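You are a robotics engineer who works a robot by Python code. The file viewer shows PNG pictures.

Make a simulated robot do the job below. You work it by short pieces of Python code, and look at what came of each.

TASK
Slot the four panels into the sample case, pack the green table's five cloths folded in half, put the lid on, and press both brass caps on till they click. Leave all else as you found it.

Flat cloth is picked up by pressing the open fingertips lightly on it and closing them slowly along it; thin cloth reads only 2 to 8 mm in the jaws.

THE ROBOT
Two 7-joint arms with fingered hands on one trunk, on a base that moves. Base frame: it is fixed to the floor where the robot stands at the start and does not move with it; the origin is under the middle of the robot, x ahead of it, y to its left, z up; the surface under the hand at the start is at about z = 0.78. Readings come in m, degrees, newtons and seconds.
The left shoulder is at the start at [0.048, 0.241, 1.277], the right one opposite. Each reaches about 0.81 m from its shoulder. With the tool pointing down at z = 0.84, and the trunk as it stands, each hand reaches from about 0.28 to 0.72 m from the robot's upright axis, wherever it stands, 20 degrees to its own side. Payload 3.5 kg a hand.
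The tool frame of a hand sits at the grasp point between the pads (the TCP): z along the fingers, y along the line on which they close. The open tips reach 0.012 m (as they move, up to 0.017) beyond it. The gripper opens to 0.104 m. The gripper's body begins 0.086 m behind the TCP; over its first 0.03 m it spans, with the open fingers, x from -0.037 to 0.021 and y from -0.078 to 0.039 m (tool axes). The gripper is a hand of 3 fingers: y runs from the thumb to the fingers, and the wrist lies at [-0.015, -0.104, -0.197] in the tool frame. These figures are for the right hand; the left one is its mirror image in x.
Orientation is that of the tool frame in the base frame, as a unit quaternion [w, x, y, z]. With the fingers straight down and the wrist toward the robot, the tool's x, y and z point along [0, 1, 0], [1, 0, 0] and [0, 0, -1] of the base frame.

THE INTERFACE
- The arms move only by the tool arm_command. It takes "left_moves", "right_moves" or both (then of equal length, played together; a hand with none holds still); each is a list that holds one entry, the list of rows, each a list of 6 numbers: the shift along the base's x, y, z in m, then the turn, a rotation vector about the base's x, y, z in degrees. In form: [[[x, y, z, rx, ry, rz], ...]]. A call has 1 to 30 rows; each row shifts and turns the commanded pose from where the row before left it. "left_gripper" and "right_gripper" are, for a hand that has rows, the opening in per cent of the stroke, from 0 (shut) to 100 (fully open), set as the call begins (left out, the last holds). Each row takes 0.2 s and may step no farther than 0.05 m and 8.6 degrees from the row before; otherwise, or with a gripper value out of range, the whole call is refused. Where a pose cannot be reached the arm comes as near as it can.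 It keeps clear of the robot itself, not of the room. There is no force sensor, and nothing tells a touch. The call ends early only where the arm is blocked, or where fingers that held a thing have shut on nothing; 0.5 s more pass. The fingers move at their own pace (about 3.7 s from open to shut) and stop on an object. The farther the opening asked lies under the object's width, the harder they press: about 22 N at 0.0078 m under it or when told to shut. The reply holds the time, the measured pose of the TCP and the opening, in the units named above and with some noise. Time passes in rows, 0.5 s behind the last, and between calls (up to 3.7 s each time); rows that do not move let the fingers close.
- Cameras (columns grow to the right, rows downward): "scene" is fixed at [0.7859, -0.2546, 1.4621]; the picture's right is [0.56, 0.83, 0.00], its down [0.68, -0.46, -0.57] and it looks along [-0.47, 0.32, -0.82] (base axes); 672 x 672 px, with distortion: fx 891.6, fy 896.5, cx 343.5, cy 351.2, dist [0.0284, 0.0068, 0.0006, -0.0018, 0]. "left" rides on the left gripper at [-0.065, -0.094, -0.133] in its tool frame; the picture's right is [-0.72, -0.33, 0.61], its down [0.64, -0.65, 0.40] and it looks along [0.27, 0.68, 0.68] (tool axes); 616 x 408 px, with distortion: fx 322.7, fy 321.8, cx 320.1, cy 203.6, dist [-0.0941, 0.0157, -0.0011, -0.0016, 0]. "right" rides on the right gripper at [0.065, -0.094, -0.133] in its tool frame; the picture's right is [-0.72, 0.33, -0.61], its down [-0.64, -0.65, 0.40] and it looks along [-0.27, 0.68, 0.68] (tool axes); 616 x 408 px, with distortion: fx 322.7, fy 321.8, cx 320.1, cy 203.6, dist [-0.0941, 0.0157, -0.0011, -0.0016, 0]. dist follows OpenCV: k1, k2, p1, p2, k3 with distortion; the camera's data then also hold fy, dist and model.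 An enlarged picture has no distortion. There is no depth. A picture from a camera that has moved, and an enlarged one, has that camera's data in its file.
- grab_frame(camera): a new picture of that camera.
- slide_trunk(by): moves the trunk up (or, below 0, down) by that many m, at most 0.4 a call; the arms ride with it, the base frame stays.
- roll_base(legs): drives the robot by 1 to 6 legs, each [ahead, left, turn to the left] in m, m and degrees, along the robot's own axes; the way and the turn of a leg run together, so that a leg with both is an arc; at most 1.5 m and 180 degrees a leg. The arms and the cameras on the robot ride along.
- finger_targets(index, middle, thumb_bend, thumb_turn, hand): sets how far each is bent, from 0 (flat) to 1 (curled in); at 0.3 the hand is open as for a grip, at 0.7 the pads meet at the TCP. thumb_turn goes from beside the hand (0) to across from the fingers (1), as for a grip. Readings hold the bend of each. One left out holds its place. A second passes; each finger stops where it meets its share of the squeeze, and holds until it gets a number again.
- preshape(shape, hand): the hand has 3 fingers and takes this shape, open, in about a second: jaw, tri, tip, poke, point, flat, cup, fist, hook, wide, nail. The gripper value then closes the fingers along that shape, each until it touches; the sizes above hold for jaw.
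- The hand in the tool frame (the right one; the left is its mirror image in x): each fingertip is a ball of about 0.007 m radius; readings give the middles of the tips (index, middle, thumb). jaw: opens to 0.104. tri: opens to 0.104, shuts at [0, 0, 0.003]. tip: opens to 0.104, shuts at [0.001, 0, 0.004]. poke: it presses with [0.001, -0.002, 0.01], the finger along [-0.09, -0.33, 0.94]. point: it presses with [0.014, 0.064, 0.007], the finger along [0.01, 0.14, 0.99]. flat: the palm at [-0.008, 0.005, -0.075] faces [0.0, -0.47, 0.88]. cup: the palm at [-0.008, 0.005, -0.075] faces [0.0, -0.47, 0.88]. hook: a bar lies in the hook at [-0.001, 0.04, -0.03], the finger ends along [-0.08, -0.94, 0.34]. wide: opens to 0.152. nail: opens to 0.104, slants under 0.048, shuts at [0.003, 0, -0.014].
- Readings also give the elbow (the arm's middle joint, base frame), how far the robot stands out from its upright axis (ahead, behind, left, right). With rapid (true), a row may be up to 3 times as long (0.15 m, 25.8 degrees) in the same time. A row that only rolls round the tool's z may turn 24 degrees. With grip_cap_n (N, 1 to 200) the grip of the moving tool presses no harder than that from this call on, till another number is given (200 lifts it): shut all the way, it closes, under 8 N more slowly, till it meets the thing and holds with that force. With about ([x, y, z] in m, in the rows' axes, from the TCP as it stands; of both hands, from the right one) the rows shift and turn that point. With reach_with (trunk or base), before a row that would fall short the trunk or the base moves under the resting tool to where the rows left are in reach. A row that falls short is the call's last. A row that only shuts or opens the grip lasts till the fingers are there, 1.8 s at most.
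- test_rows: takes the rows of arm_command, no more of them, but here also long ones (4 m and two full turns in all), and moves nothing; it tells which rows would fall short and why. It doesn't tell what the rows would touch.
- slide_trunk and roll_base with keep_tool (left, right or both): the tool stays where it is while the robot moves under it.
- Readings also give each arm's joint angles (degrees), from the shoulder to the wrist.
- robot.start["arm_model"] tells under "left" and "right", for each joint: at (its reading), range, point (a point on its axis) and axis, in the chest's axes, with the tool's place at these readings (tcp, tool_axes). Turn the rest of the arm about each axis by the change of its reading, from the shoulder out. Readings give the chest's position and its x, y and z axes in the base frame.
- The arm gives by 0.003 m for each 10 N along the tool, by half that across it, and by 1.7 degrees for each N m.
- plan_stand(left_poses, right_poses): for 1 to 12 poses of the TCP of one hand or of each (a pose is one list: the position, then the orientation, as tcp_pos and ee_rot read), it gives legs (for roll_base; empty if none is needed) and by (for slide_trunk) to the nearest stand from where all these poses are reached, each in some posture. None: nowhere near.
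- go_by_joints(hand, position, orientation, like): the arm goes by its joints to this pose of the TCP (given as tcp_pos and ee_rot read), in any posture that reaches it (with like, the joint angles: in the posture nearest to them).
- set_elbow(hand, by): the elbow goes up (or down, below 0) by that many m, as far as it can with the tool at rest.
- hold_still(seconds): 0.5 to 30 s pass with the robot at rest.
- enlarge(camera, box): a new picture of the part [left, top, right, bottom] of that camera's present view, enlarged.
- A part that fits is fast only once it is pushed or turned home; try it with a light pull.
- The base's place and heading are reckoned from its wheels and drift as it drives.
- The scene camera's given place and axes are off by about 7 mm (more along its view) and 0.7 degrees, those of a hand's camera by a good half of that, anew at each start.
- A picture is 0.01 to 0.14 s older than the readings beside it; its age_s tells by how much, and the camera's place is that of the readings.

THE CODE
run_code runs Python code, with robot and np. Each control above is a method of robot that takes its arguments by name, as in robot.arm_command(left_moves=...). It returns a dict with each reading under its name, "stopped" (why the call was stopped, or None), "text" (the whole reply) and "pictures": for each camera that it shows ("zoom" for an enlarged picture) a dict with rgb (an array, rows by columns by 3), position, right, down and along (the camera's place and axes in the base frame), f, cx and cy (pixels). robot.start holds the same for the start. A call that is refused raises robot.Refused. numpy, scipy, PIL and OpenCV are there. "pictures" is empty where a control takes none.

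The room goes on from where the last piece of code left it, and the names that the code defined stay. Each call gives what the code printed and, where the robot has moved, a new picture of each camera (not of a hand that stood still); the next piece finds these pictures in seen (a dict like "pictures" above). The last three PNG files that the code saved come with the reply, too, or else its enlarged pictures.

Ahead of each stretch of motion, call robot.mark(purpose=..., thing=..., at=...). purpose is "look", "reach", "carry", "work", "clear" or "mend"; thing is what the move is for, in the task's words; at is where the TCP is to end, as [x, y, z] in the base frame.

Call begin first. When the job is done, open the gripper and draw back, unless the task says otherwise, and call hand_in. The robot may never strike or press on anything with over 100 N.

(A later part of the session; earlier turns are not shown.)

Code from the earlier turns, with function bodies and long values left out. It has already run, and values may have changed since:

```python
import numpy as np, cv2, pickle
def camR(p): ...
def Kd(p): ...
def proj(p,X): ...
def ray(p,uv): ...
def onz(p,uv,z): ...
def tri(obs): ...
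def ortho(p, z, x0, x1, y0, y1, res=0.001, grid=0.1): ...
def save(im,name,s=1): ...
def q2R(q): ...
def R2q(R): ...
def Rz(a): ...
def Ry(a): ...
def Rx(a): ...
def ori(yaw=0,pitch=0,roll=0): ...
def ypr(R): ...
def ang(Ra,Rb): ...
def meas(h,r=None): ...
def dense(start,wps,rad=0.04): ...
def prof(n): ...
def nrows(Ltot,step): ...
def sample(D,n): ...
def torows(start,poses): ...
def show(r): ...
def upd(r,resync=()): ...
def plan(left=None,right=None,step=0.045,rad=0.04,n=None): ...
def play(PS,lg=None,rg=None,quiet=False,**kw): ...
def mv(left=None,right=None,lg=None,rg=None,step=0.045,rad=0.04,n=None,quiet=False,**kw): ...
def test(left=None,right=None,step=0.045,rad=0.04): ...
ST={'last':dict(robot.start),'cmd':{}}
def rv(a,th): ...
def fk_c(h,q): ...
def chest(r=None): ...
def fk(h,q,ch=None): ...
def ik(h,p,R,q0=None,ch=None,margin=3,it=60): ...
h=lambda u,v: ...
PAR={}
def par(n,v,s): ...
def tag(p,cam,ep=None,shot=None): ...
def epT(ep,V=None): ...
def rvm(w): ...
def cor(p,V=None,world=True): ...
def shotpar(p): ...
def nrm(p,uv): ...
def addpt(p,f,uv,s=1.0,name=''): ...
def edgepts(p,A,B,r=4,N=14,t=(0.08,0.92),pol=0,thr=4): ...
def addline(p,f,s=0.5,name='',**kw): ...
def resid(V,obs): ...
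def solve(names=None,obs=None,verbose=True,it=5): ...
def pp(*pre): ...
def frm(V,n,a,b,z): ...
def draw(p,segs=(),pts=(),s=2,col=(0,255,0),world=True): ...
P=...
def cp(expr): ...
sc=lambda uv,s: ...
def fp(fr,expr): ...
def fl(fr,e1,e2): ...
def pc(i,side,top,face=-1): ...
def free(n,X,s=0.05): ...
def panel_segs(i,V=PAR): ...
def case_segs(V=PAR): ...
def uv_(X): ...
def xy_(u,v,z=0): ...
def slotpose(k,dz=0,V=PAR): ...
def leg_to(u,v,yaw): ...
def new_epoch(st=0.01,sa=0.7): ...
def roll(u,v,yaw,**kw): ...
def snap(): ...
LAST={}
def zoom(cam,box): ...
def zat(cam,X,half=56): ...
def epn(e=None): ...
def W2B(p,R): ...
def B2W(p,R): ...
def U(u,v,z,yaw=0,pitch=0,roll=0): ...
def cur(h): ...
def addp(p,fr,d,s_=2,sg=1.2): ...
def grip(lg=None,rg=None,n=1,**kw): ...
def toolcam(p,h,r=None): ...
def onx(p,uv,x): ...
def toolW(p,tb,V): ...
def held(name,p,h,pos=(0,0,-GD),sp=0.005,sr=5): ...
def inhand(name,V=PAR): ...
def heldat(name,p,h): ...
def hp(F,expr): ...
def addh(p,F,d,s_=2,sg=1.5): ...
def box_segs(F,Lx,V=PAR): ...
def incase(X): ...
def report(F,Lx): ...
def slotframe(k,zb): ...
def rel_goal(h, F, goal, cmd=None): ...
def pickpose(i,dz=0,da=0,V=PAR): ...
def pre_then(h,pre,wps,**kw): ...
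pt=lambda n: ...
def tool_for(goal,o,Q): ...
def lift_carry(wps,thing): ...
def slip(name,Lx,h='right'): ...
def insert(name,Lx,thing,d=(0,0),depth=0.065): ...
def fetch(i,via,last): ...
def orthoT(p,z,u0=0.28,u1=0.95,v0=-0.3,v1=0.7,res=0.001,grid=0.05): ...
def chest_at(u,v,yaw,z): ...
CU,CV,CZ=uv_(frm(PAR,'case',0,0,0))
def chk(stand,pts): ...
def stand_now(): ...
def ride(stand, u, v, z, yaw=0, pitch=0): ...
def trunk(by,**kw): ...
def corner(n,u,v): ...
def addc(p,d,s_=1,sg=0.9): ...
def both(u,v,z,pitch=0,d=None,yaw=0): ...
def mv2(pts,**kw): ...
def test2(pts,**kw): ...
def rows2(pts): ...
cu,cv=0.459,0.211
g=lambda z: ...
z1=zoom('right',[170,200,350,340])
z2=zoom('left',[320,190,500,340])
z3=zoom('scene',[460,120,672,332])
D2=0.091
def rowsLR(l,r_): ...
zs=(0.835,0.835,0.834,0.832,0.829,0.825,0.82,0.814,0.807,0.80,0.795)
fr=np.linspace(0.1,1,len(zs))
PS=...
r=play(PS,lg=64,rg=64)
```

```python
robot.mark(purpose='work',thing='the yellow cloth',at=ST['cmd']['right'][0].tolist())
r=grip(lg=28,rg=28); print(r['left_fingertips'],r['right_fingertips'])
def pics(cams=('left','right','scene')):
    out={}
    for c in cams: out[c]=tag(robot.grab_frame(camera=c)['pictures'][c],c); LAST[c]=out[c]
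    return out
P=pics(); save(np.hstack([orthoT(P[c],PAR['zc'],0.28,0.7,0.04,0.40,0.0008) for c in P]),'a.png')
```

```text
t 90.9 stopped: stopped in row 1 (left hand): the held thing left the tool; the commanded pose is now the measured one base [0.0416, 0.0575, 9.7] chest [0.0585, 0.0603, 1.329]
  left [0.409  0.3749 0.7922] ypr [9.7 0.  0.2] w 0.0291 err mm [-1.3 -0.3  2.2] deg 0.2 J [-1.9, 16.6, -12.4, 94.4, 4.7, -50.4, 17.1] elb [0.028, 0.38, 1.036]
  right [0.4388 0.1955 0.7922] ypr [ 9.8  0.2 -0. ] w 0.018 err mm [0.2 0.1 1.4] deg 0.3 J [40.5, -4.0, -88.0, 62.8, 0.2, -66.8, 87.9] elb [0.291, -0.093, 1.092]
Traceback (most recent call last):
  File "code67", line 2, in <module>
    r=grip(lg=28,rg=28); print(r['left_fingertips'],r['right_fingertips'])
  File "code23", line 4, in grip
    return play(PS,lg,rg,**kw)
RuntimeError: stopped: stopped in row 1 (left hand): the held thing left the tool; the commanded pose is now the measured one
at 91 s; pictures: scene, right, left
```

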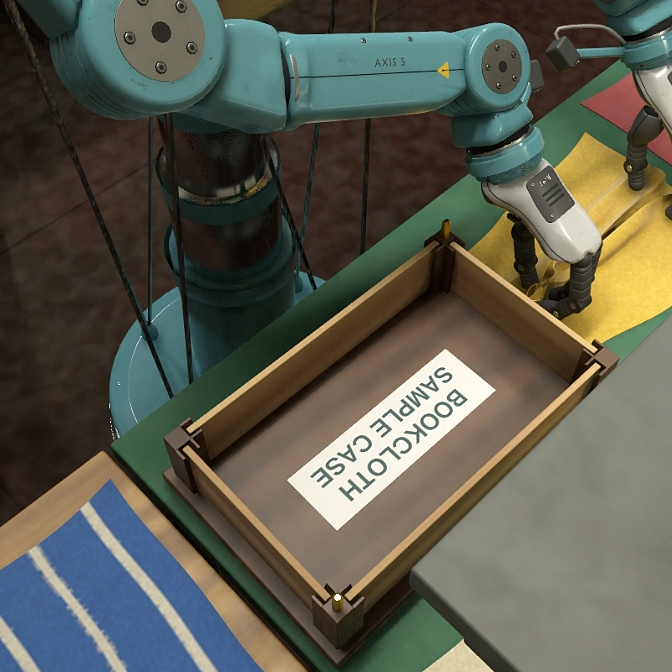

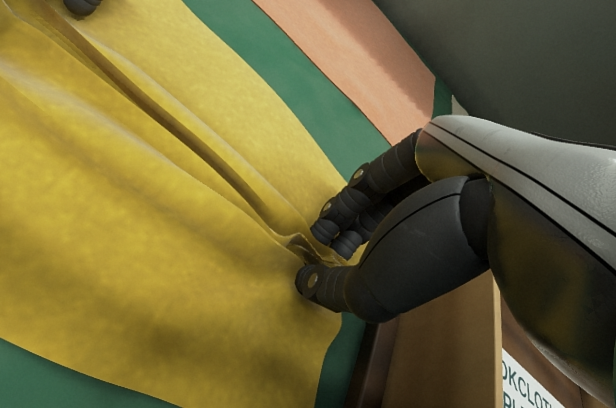

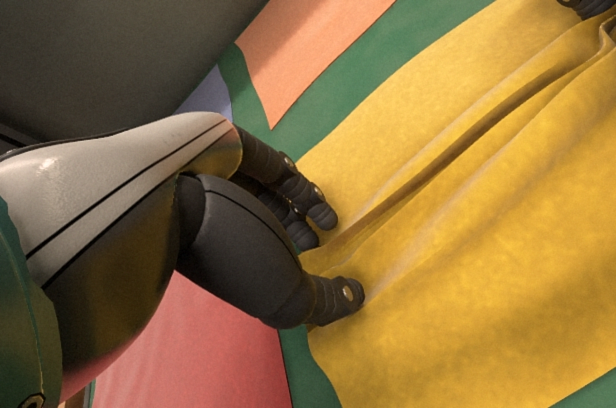

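```python
def pics(cams=('left','right','scene')):
    out={}
    for c in cams: out[c]=tag(robot.grab_frame(camera=c)['pictures'][c],c); LAST[c]=out[c]
    return out
P=snap(); save(np.hstack([orthoT(P[c],PAR['zc'],0.28,0.7,0.04,0.40,0.0008) for c in ('left','right','scene')]),'a.png')
z1=zoom('right',[240,190,390,320]); z2=zoom('left',[270,185,420,330]); save(g(z1),'b.png',1.6); save(g(z2),'c.png',1.6)
print(ST['last']['left_fingertips'],ST['last']['right_fingertips'],ST['last']['left_bend'],ST['last']['right_bend'])
```

```text
[[-0.0057, 0.0256, 0.0041], [0.0111, 0.0211, 0.0037], [0.0005, -0.0238, 0.0046]] [[0.0064, 0.0118, 0.0034], [-0.0107, 0.0149, 0.0038], [-0.0001, -0.0137, 0.0016]] [0.56, 0.59, 0.6, 1.0] [0.67, 0.64, 0.63, 1.0]
at 91 s; pictures: a.png, b.png, c.png
```

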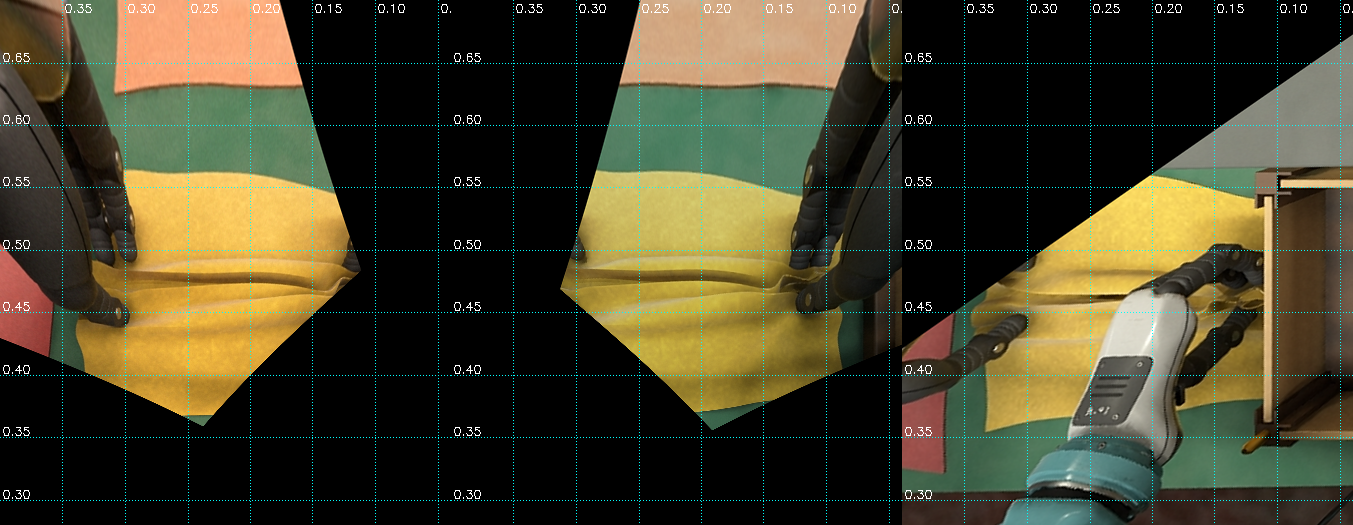

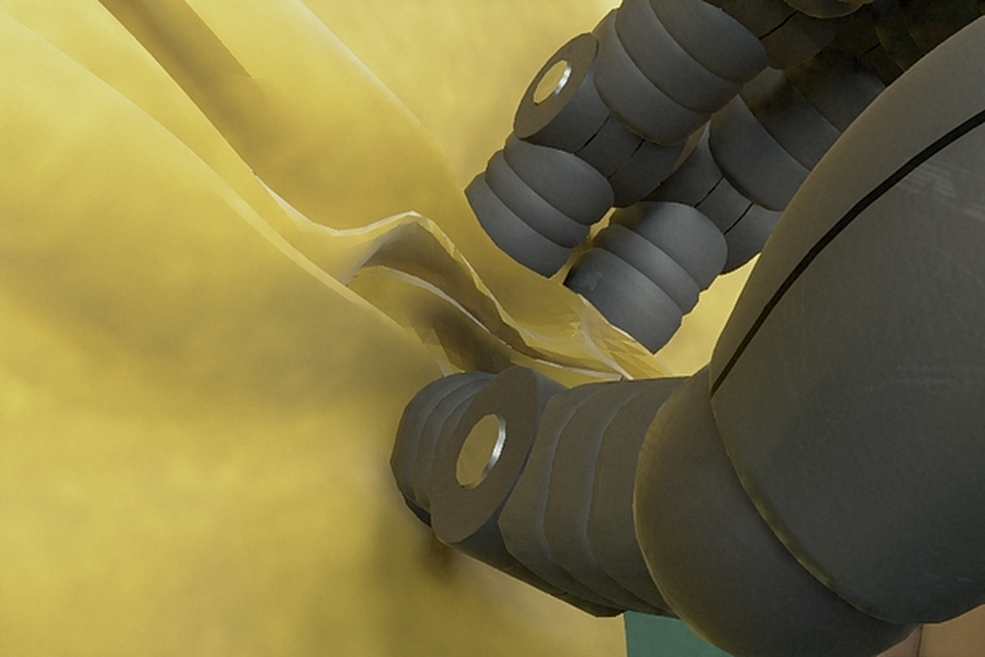

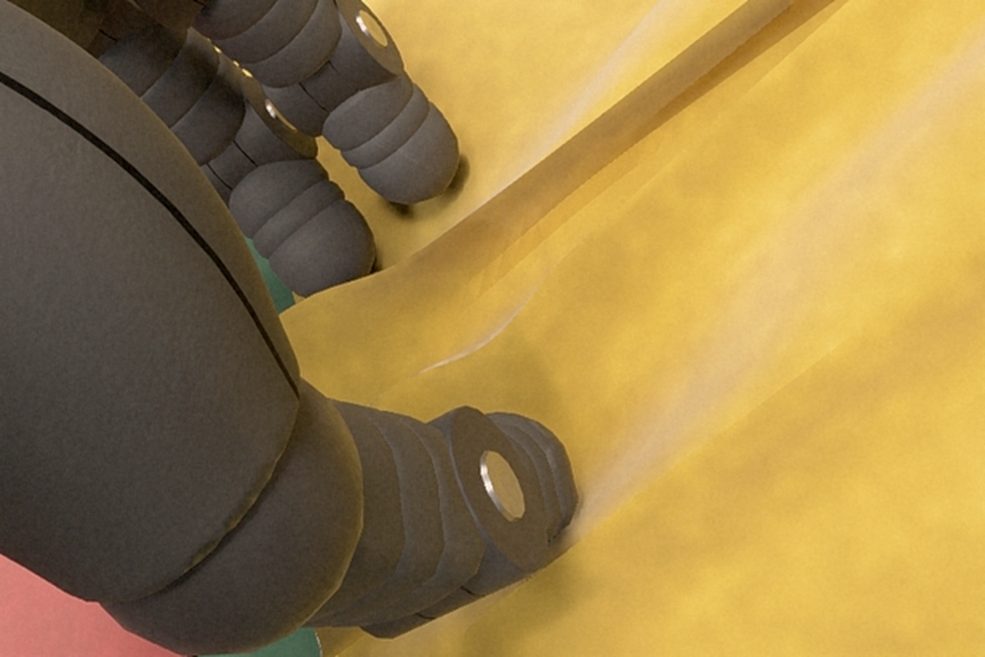

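```python
def safe(f,*a,**k):
    try: return f(*a,**k)
    except RuntimeError as e: print(e); return None
r=safe(play,rowsLR([(0.469,cv+D2,0.7893)]*6,[(0.467,cv-D2,0.7905)]*6),lg=0,rg=0)
print(ST['last']['left_fingertips'],ST['last']['right_fingertips'],ST['last']['left_bend'],ST['last']['right_bend'])
P=pics(); save(np.hstack([orthoT(P[c],PAR['zc'],0.28,0.7,0.04,0.40,0.0008) for c in ('left','right','scene')]),'a.png')
z1=zoom('right',[240,190,390,320]); z2=zoom('left',[270,185,420,330]); save(np.hstack([g(z2),g(z1)]),'b.png',1.1)
```

```text
t 92.8 stopped: None base [0.0416, 0.0575, 9.7] chest [0.0581, 0.0602, 1.3291]
  left [0.4123 0.3751 0.7918] ypr [9.7 0.3 0.1] w 0.0295 err mm [ 2.  -0.1  2.5] deg 0.4 J [-1.4, 16.4, -12.4, 93.7, 4.7, -49.8, 17.0] elb [0.031, 0.38, 1.036]
  right [0.4378 0.1973 0.7919] ypr [9.9 0.3 0.2] w 0.0081 err mm [-0.8  1.9  1.4] deg 0.5 J [40.4, -4.2, -88.0, 62.5, 0.1, -66.5, 88.0] elb [0.291, -0.092, 1.092]
[[-0.006, 0.0216, 0.0042], [0.0111, 0.0211, 0.0037], [0.0001, -0.0229, 0.0024]] [[0.0034, 0.0082, 0.0026], [-0.0118, 0.0085, 0.0028], [0.0001, -0.0071, 0.001]] [0.59, 0.59, 0.59, 1.0] [0.7, 0.69, 0.67, 1.0]
at 93 s; pictures: scene, right, left, a.png, b.png
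```

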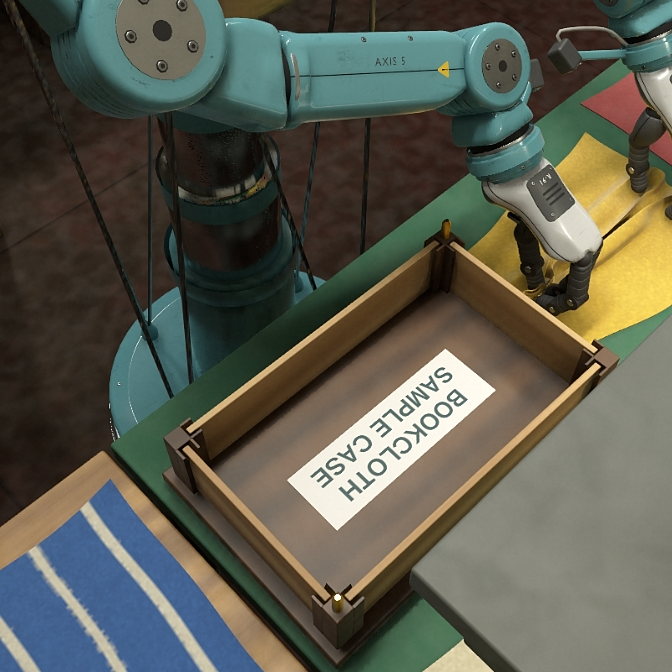

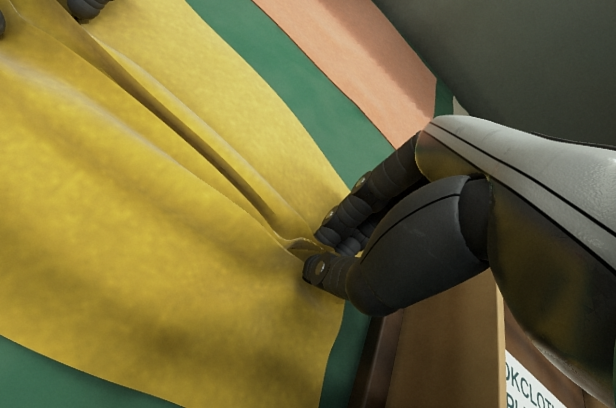

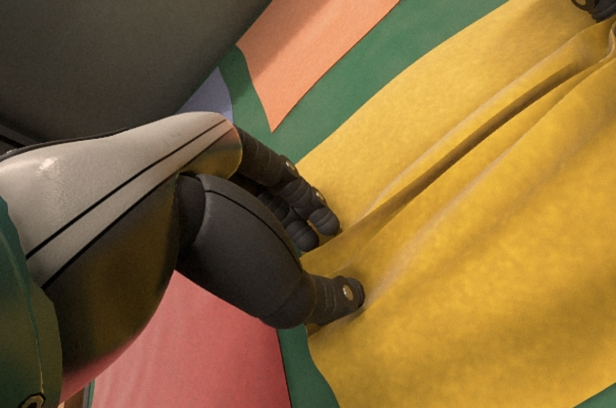

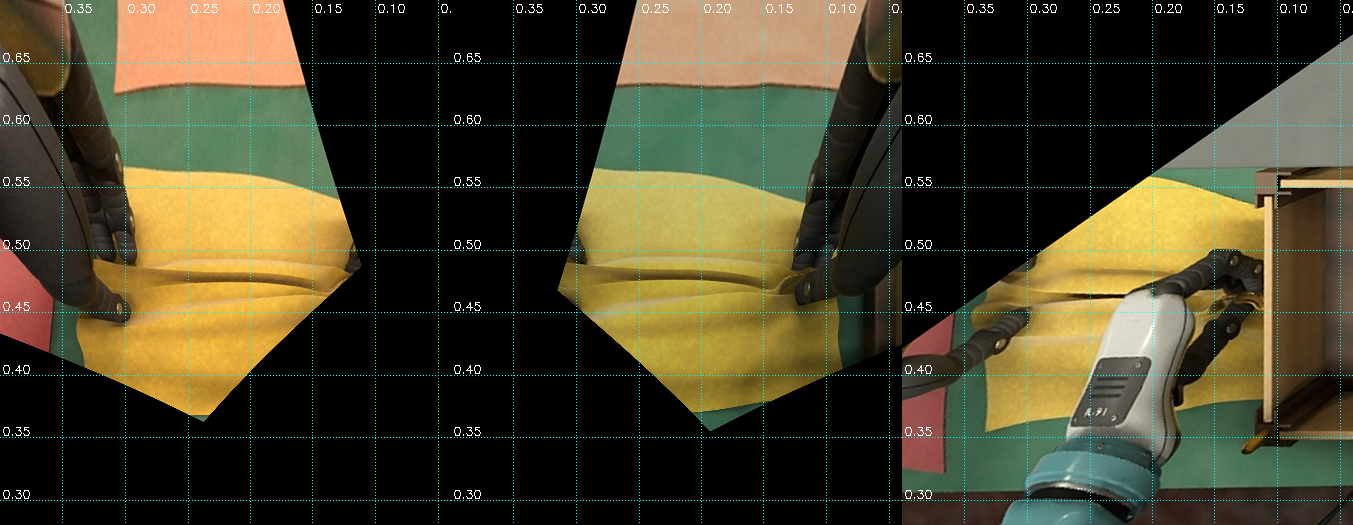

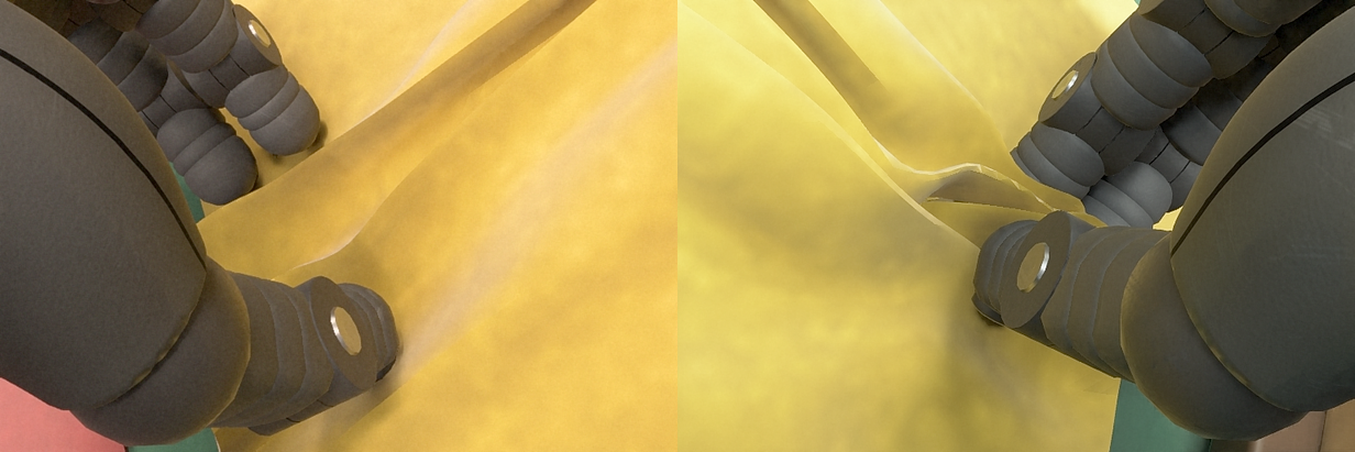

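```python
print(ST['last']['text'])
r=safe(play,{'left':[U(0.469,cv+D2,0.7903)]*5},lg=0)
print(ST['last']['left_fingertips'],ST['last']['left_bend'])
```

```text
clock: 92.8
left_tcp_pos: [0.4123, 0.3751, 0.7918]
left_ee_rot: [0.001, 0.645, 0.764, 0.003]
left_width: 0.0295
left_shape: jaw
left_bend: [0.59, 0.59, 0.59, 1.0]
left_fingertips: [[-0.006, 0.0216, 0.0042], [0.0111, 0.0211, 0.0037], [0.0001, -0.0229, 0.0024]]
left_joint angles: [-1.4, 16.4, -12.4, 93.7, 4.7, -49.8, 17.0]
left_elbow: [0.031, 0.38, 1.036]
right_tcp_pos: [0.4378, 0.1973, 0.7919]
right_ee_rot: [0.0, 0.643, 0.765, 0.003]
right_width: 0.0081
right_shape: jaw
right_bend: [0.7, 0.69, 0.67, 1.0]
right_fingertips: [[0.0034, 0.0082, 0.0026], [-0.0118, 0.0085, 0.0028], [0.0001, -0.0071, 0.001]]
right_joint angles: [40.4, -4.2, -88.0, 62.5, 0.1, -66.5, 88.0]
right_elbow: [0.291, -0.092, 1.092]
left joints allow a turn about the tool's z of: [130.0, -30.0]
right joints allow a turn about the tool's z of: [20.0, -60.0]
trunk travel left (down, up): [-0.423, 0.331]
robot x, y, heading: [0.0416, 0.0575, 9.7]
stands out: [0.48, 0.24, 0.38, 0.3]
chest position: [0.0581, 0.0602, 1.3291]
chest axes: [[0.9843, 0.1694, -0.0496], [-0.1696, 0.9855, 0.0001], [0.0489, 0.0083, 0.9988]]
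t 94.3 stopped: None base [0.0415, 0.0575, 9.7] chest [0.0582, 0.06, 1.3291]
  left [0.4123 0.3749 0.792 ] ypr [9.7 0.3 0.1] w 0.0279 err mm [ 2.  -0.3  1.7] deg 0.4 J [-1.4, 16.5, -12.5, 93.7, 4.8, -49.9, 17.0] elb [0.031, 0.38, 1.036]
  right [0.4375 0.1976 0.7927] ypr [9.9 0.3 0.2] w 0.0019 err mm [-1.1  2.2  2.2] deg 0.5 J [40.4, -4.2, -88.0, 62.7, 0.1, -66.7, 88.0] elb [0.291, -0.092, 1.092]
[[-0.006, 0.0216, 0.0042], [0.0111, 0.0211, 0.0037], [-0.0002, -0.0225, 0.0021]] [0.59, 0.58, 0.59, 1.0]
at 94 s; pictures: scene, right
```

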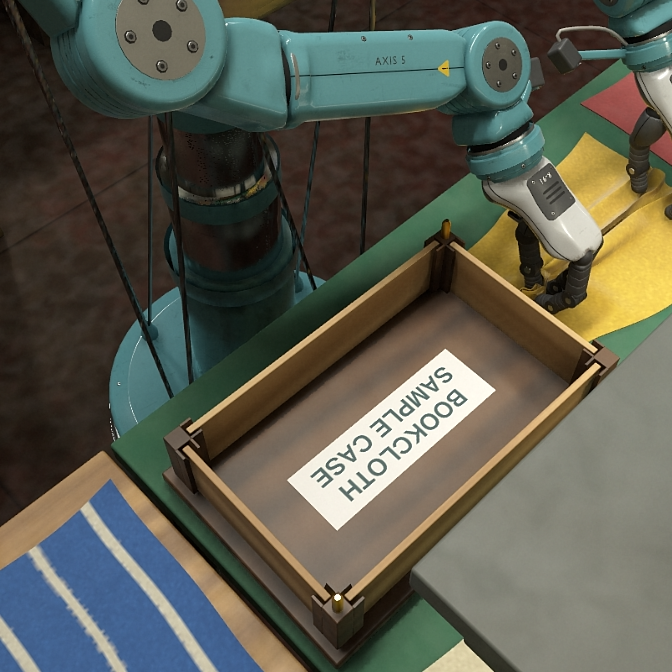

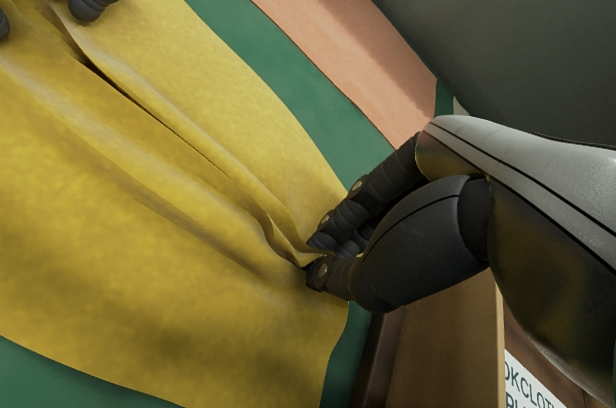

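```python
r=robot.finger_targets(index=0.74,middle=0.74,thumb_bend=0.74,hand='left'); upd(r); show(r)
print(r['left_fingertips'],r['left_bend'],[l for l in r['text'].split('\n') if l.split(':')[0] not in r])
P=pics(); z1=zoom('right',[240,190,390,320]); z2=zoom('left',[270,185,420,330]); save(np.hstack([g(z2),g(z1)]),'b.png',1.1)
```

```text
t 96.0 stopped: None base [0.0415, 0.0575, 9.7] chest [0.0578, 0.0601, 1.3291]
  left [0.4108 0.3748 0.7919] ypr [ 9.7 -0.1  0.1] w 0.0037 err mm [ 0.5 -0.4  1.6] deg 0.1 J [-1.4, 16.5, -12.5, 93.8, 5.0, -50.3, 17.0] elb [0.031, 0.381, 1.036]
  right [0.437  0.1982 0.7927] ypr [9.9 0.2 0.3] w 0.0025 err mm [-1.6  2.8  2.2] deg 0.5 J [40.4, -4.3, -88.0, 62.6, 0.2, -66.6, 88.0] elb [0.291, -0.092, 1.092]
[[-0.0061, 0.0084, 0.0019], [0.0111, 0.0041, -0.0013], [-0.0009, -0.0094, 0.0031]] [0.71, 0.72, 0.7, 1.0] []
at 96 s; pictures: scene, left, b.png
```

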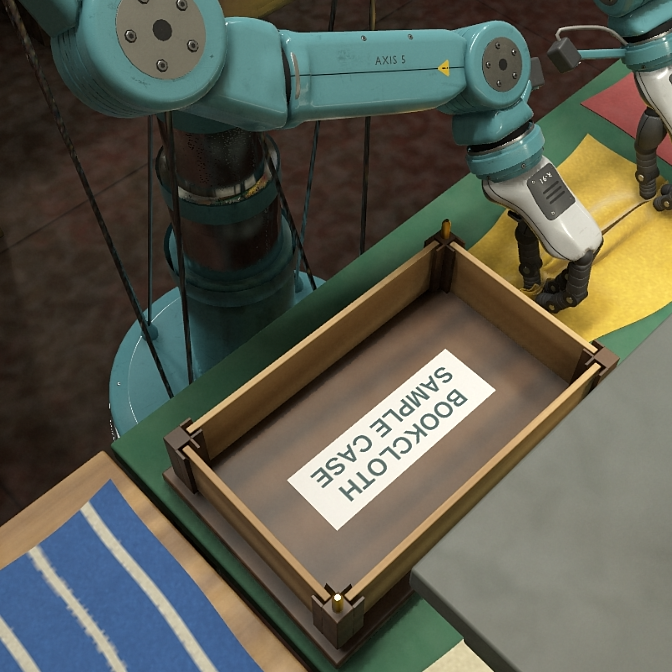

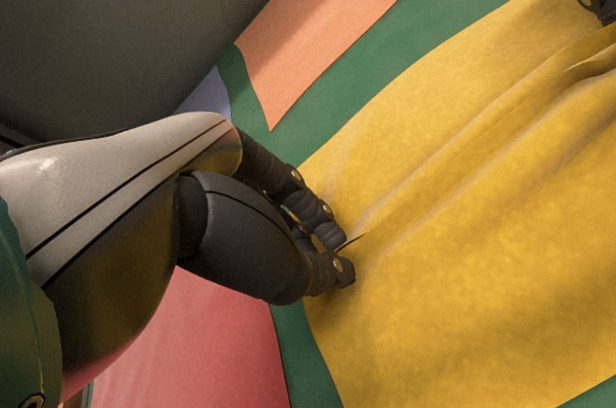

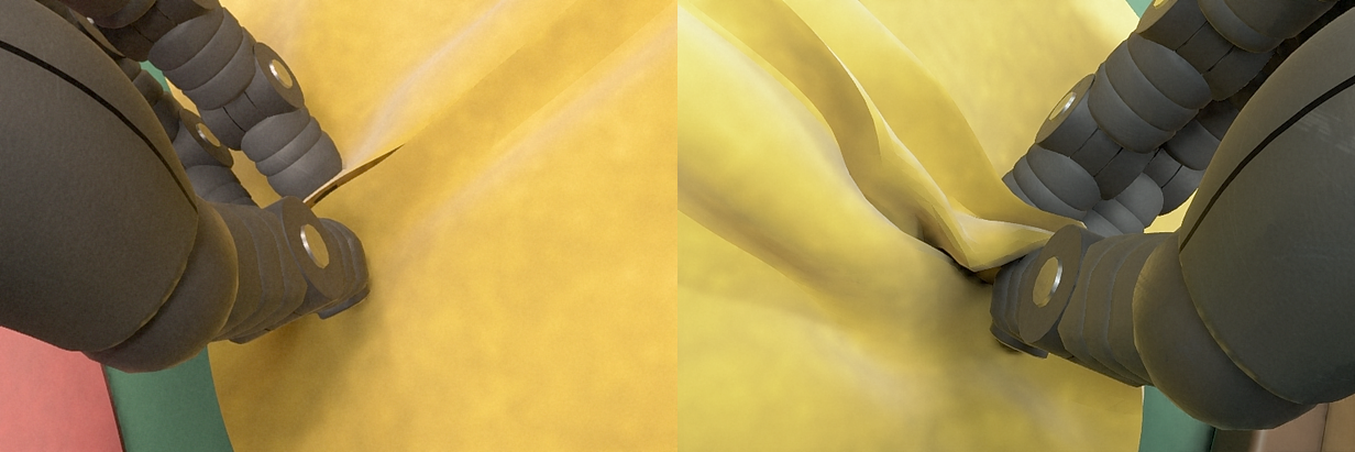

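```python
robot.mark(purpose='work',thing='the yellow cloth',at=U(0.467,cv-D2,0.83)[0].tolist())
r=safe(play,rows2([(0.468,cv,z) for z in (0.794,0.80,0.808,0.818,0.83)])); print(ST['last']['left_fingertips'],ST['last']['right_fingertips'])
```

```text
t 97.8 stopped: None base [0.0415, 0.0575, 9.7] chest [0.0589, 0.0605, 1.329]
  left [0.4096 0.3757 0.8292] ypr [ 9.7 -0.1  0.1] w 0.0012 err mm [ 0.3  0.7 -0.8] deg 0.1 J [-2.2, 18.0, -11.4, 102.4, 6.2, -57.7, 17.2] elb [0.025, 0.388, 1.038]
  right [0.439  0.1961 0.8297] ypr [ 9.7  0.2 -0. ] w 0.0022 err mm [-0.6  0.5 -0.3] deg 0.2 J [42.1, -1.4, -85.8, 72.5, 2.0, -74.0, 85.3] elb [0.302, -0.105, 1.096]
[[-0.0061, 0.0084, 0.0019], [0.0111, 0.0041, -0.0013], [-0.0016, -0.0073, 0.0028]] [[0.0026, 0.0044, 0.0026], [-0.0101, 0.0082, 0.004], [-0.0055, -0.0088, 0.0024]]
at 98 s; pictures: scene, right, left
```

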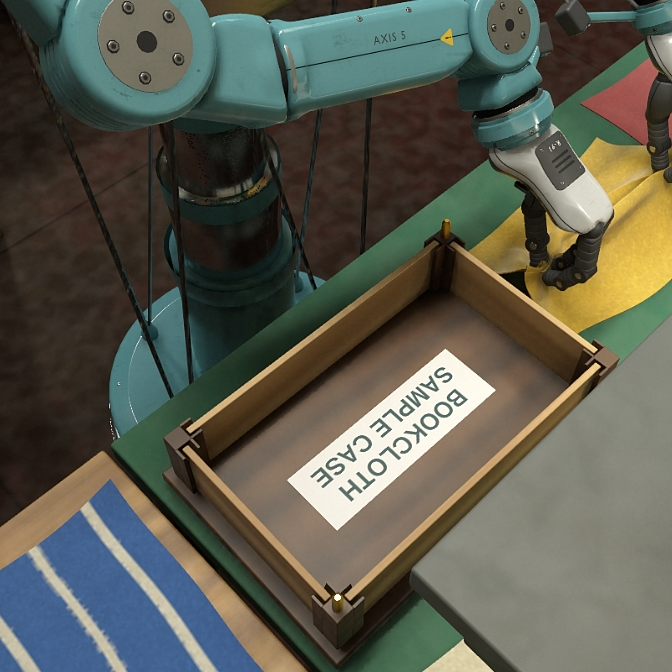

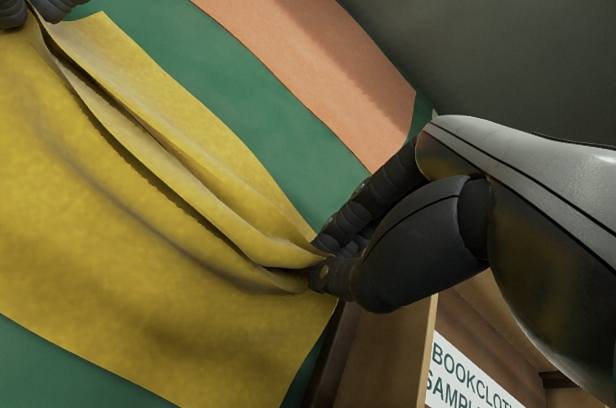

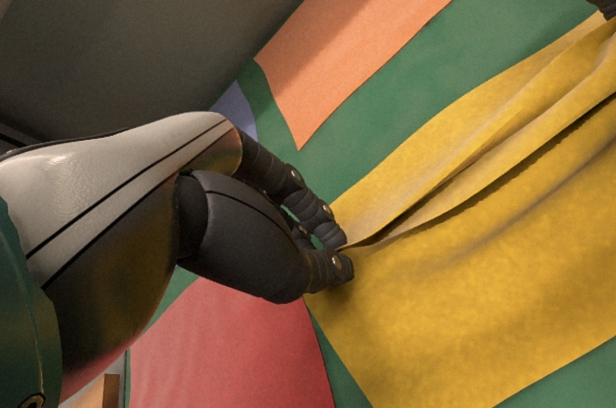

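```python
pts=[(0.472,cv,0.92,0),(0.49,cv-0.03,0.99,5)]
if test2(pts):
    robot.mark(purpose='carry',thing='the yellow cloth',at=both(*pts[-1])[1][0].tolist())
    r=safe(mv2,pts,step=0.03)
```

```text
5 rows: every row is in reach
left fingertips at the last pose, as now bent (base frame): [[0.446, 0.345, 0.988], [0.439, 0.361, 0.99], [0.429, 0.347, 0.985]]
right fingertips at the last pose, as now bent (base frame): [[0.47, 0.173, 0.986], [0.476, 0.162, 0.986], [0.459, 0.164, 0.986]]
t 100.5 stopped: None base [0.0415, 0.0575, 9.7] chest [0.0589, 0.0605, 1.3289]
  left [0.437  0.3495 0.989 ] ypr [ 9.8  4.9 -0.2] w 0.0009 err mm [ 1.   0.4 -1. ] deg 0.2 J [7.7, 17.4, -11.8, 125.1, 6.5, -85.0, 19.5] elb [0.075, 0.393, 1.042]
  right [0.4665 0.1706 0.9893] ypr [ 9.5  5.  -0.1] w 0.0022 err mm [ 0.2  0.9 -0.7] deg 0.1 J [53.0, 6.9, -78.2, 101.0, 9.3, -96.0, 79.3] elb [0.353, -0.141, 1.138]
at 101 s; pictures: scene, right, left
```

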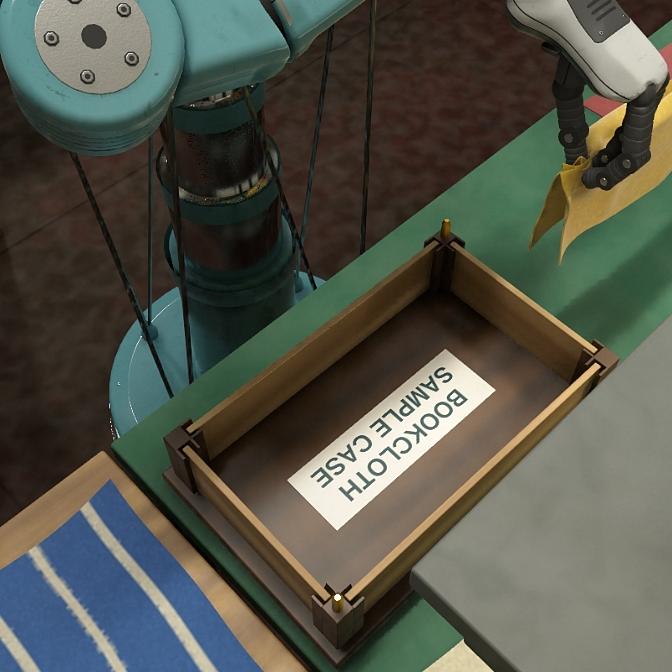

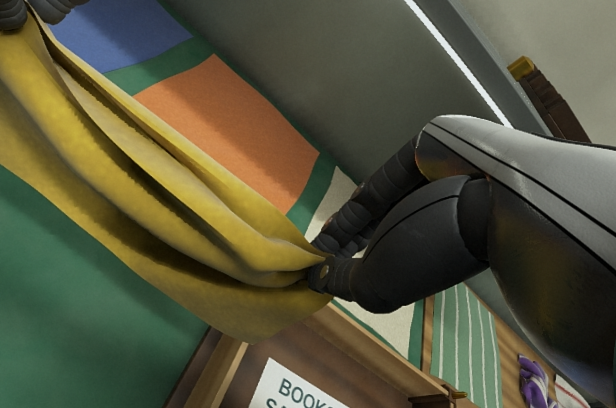

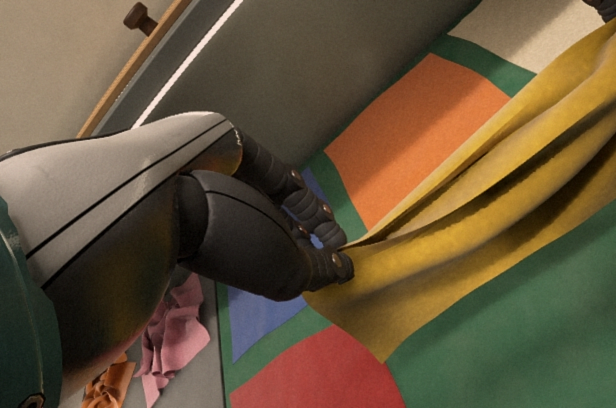

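```python
P=snap(); Pl,Pr,Ps=[cor(P[c]) for c in ('left','right','scene')]
z3=zoom('scene',[500,90,672,280]); save(z3['rgb'],'a.png',1.5)
z1=zoom('right',[150,170,400,360]); save(g(z1),'b.png',1.8); z2=zoom('left',[290,170,540,380]); save(g(z2),'c.png',1.8)
print(cur('left'),cur('right'))
for uv in [(262,345),(243,343),(300,320)]:
    X,e=tri([(Ps,(529,251)),(Pr,uv)]); print(uv_(X),e)
def onu(p,uv,u):
    v=uv_(ray(p,uv)); o=uv_(p['position']); return o+v*((u-o[0])/v[...,0])[...,None]
def onv(p,uv,vv):
    v=uv_(ray(p,uv)); o=uv_(p['position']); return o+v*((vv-o[1])/v[...,1])[...,None]
print('scene corners at v=0.06',onv(Ps,[(529,251),(559,266)],0.062))
print('left corner',onv(Pl,[(385,363)],0.30),onu(Pl,[(385,363)],0.475))
```

```text
(array([0.49 , 0.272, 0.99 ]), array([-0.,  5., -0.])) (array([0.49, 0.09, 0.99]), array([-0.,  5., -0.]))
[0.4745 0.062  0.9   ] [[-1.3, -0.1], [-0.1, -1.6]]
[0.4712 0.071  0.8899] [[0.5, 0.0], [0.0, 0.6]]
[0.4894 0.049  0.9223] [[7.5, 0.2], [0.9, 8.4]]
scene corners at v=0.06 [[0.4758 0.062  0.9009]
 [0.5053 0.062  0.9076]]
left corner [[0.4557 0.3    0.9151]] [[0.475  0.3238 0.8621]]
at 101 s; pictures: a.png, b.png, c.png
```

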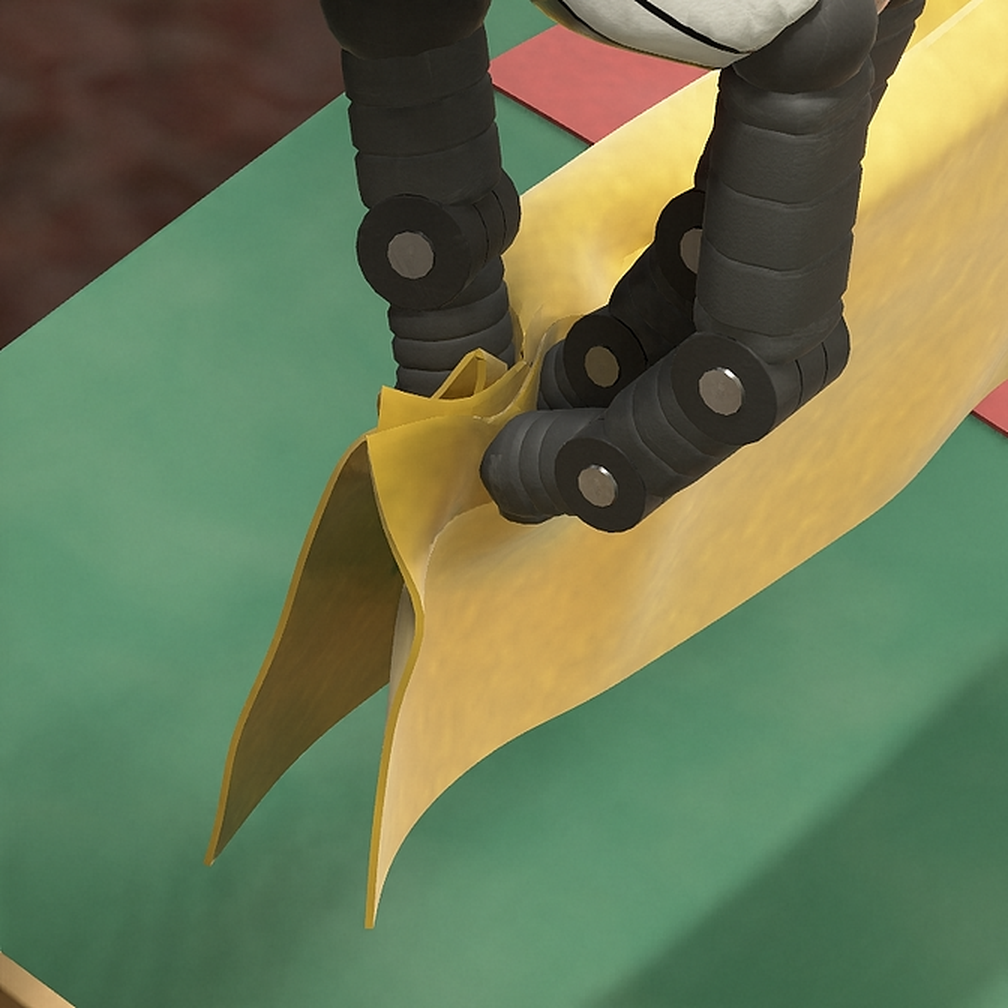

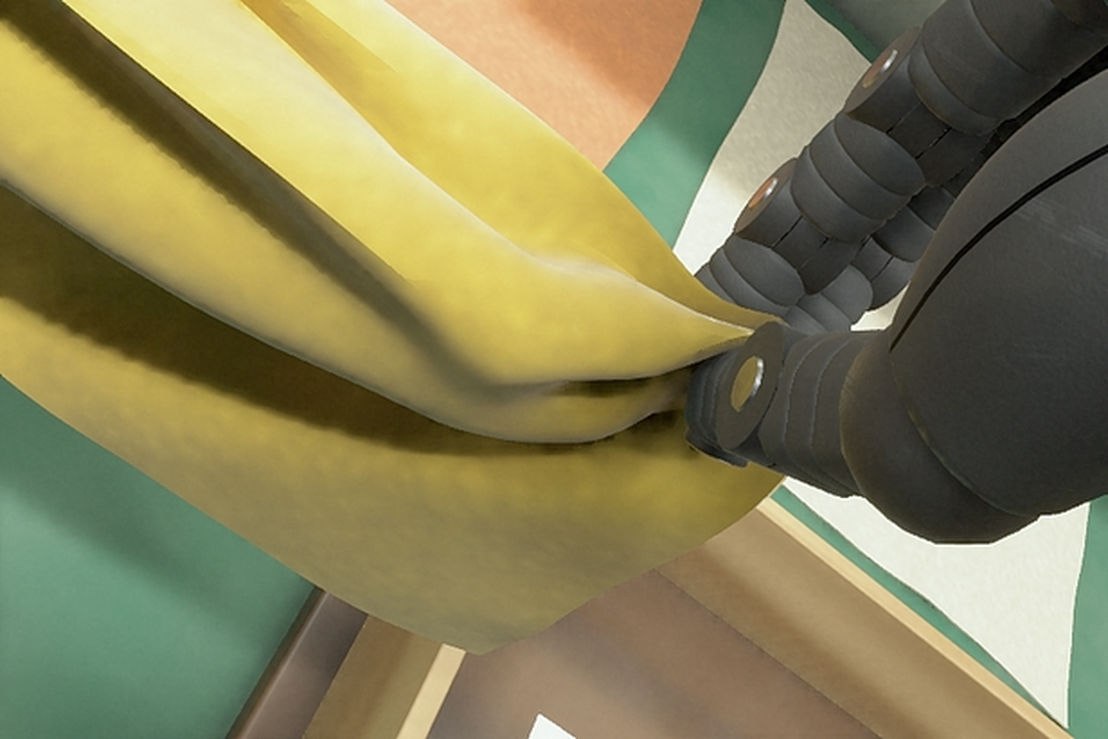

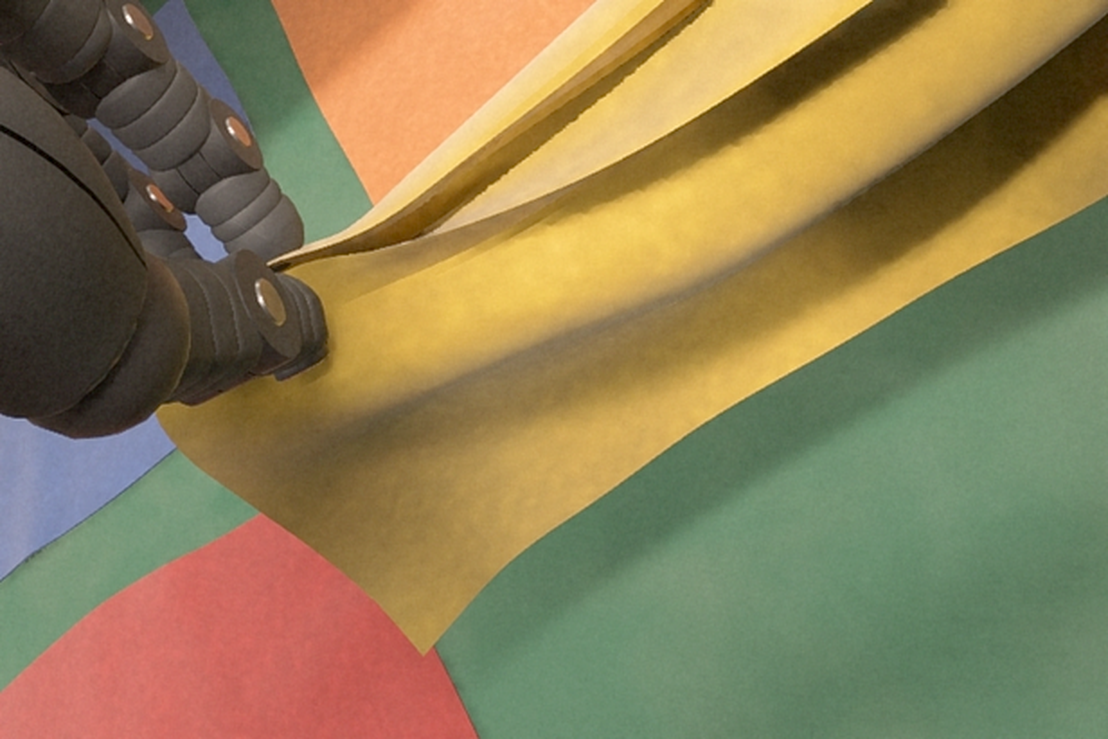

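```python
A_=[(0.485,CV+0.02,0.99,5),(0.425,CV,0.935,0)]
B_=[(0.43,CV,0.912,0),(0.445,CV,0.892,0),(0.465,CV,0.876,1),(0.485,CV,0.86,2),(0.502,CV,0.843,3),(0.514,CV,0.828,4),(0.52,CV,0.818,5)]
if test2(A_+B_):
    robot.mark(purpose='carry',thing='the yellow cloth',at=both(*B_[-1])[1][0].tolist())
    W=[both(*p) for p in A_]; PS=plan([w[0] for w in W],[w[1] for w in W],step=0.035,rad=0.05); Q=rows2(B_)
    r=safe(play,{h:PS[h]+Q[h] for h in PS})
```

```text
13 rows: every row is in reach
left fingertips at the last pose, as now bent (base frame): [[0.521, 0.079, 0.816], [0.516, 0.095, 0.817], [0.506, 0.081, 0.813]]
right fingertips at the last pose, as now bent (base frame): [[0.546, -0.093, 0.814], [0.552, -0.104, 0.814], [0.535, -0.102, 0.814]]
t 105.0 stopped: None base [0.0415, 0.0575, 9.7] chest [0.0587, 0.0605, 1.3291]
  left [0.5123 0.0834 0.817 ] ypr [ 9.4  5.  -0.1] w 0.0009 err mm [ 0.9  0.3 -1. ] deg 0.2 J [38.3, -3.4, -75.6, 61.7, -7.9, -63.2, 78.8] elb [0.222, 0.286, 1.088]
  right [ 0.5416 -0.095   0.8173] ypr [9.5 4.8 0.2] w 0.0022 err mm [-0.1  1.4 -0.7] deg 0.3 J [37.2, 44.0, -76.3, 91.2, 2.9, -46.8, 78.5] elb [0.288, -0.336, 1.137]
at 105 s; pictures: scene, right, left
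```

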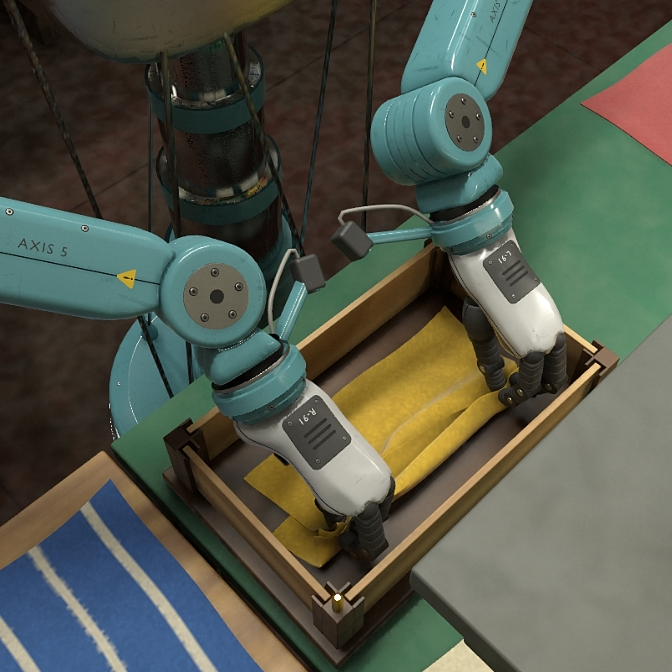

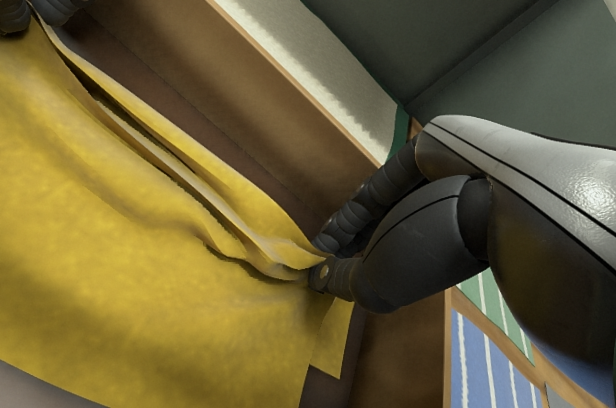

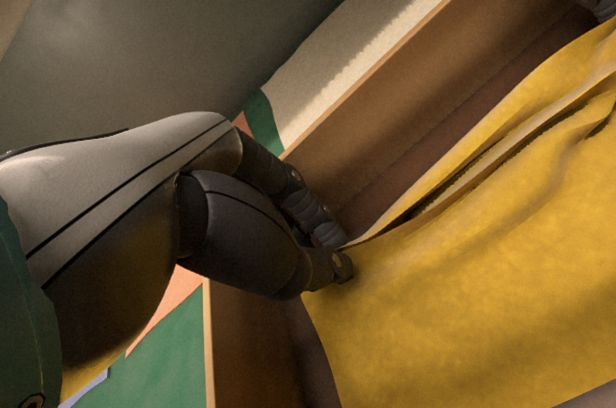

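```python
P=snap(); z3=zoom('scene',[225,445,395,615]); save(z3['rgb'],'a.png',1.5)
save(np.hstack([orthoT(P[c],0.799,0.36,0.60,-0.27,0.08,0.0007) for c in ('left','right','scene')]),'b.png')
```

```text
at 105 s; pictures: a.png, b.png
```

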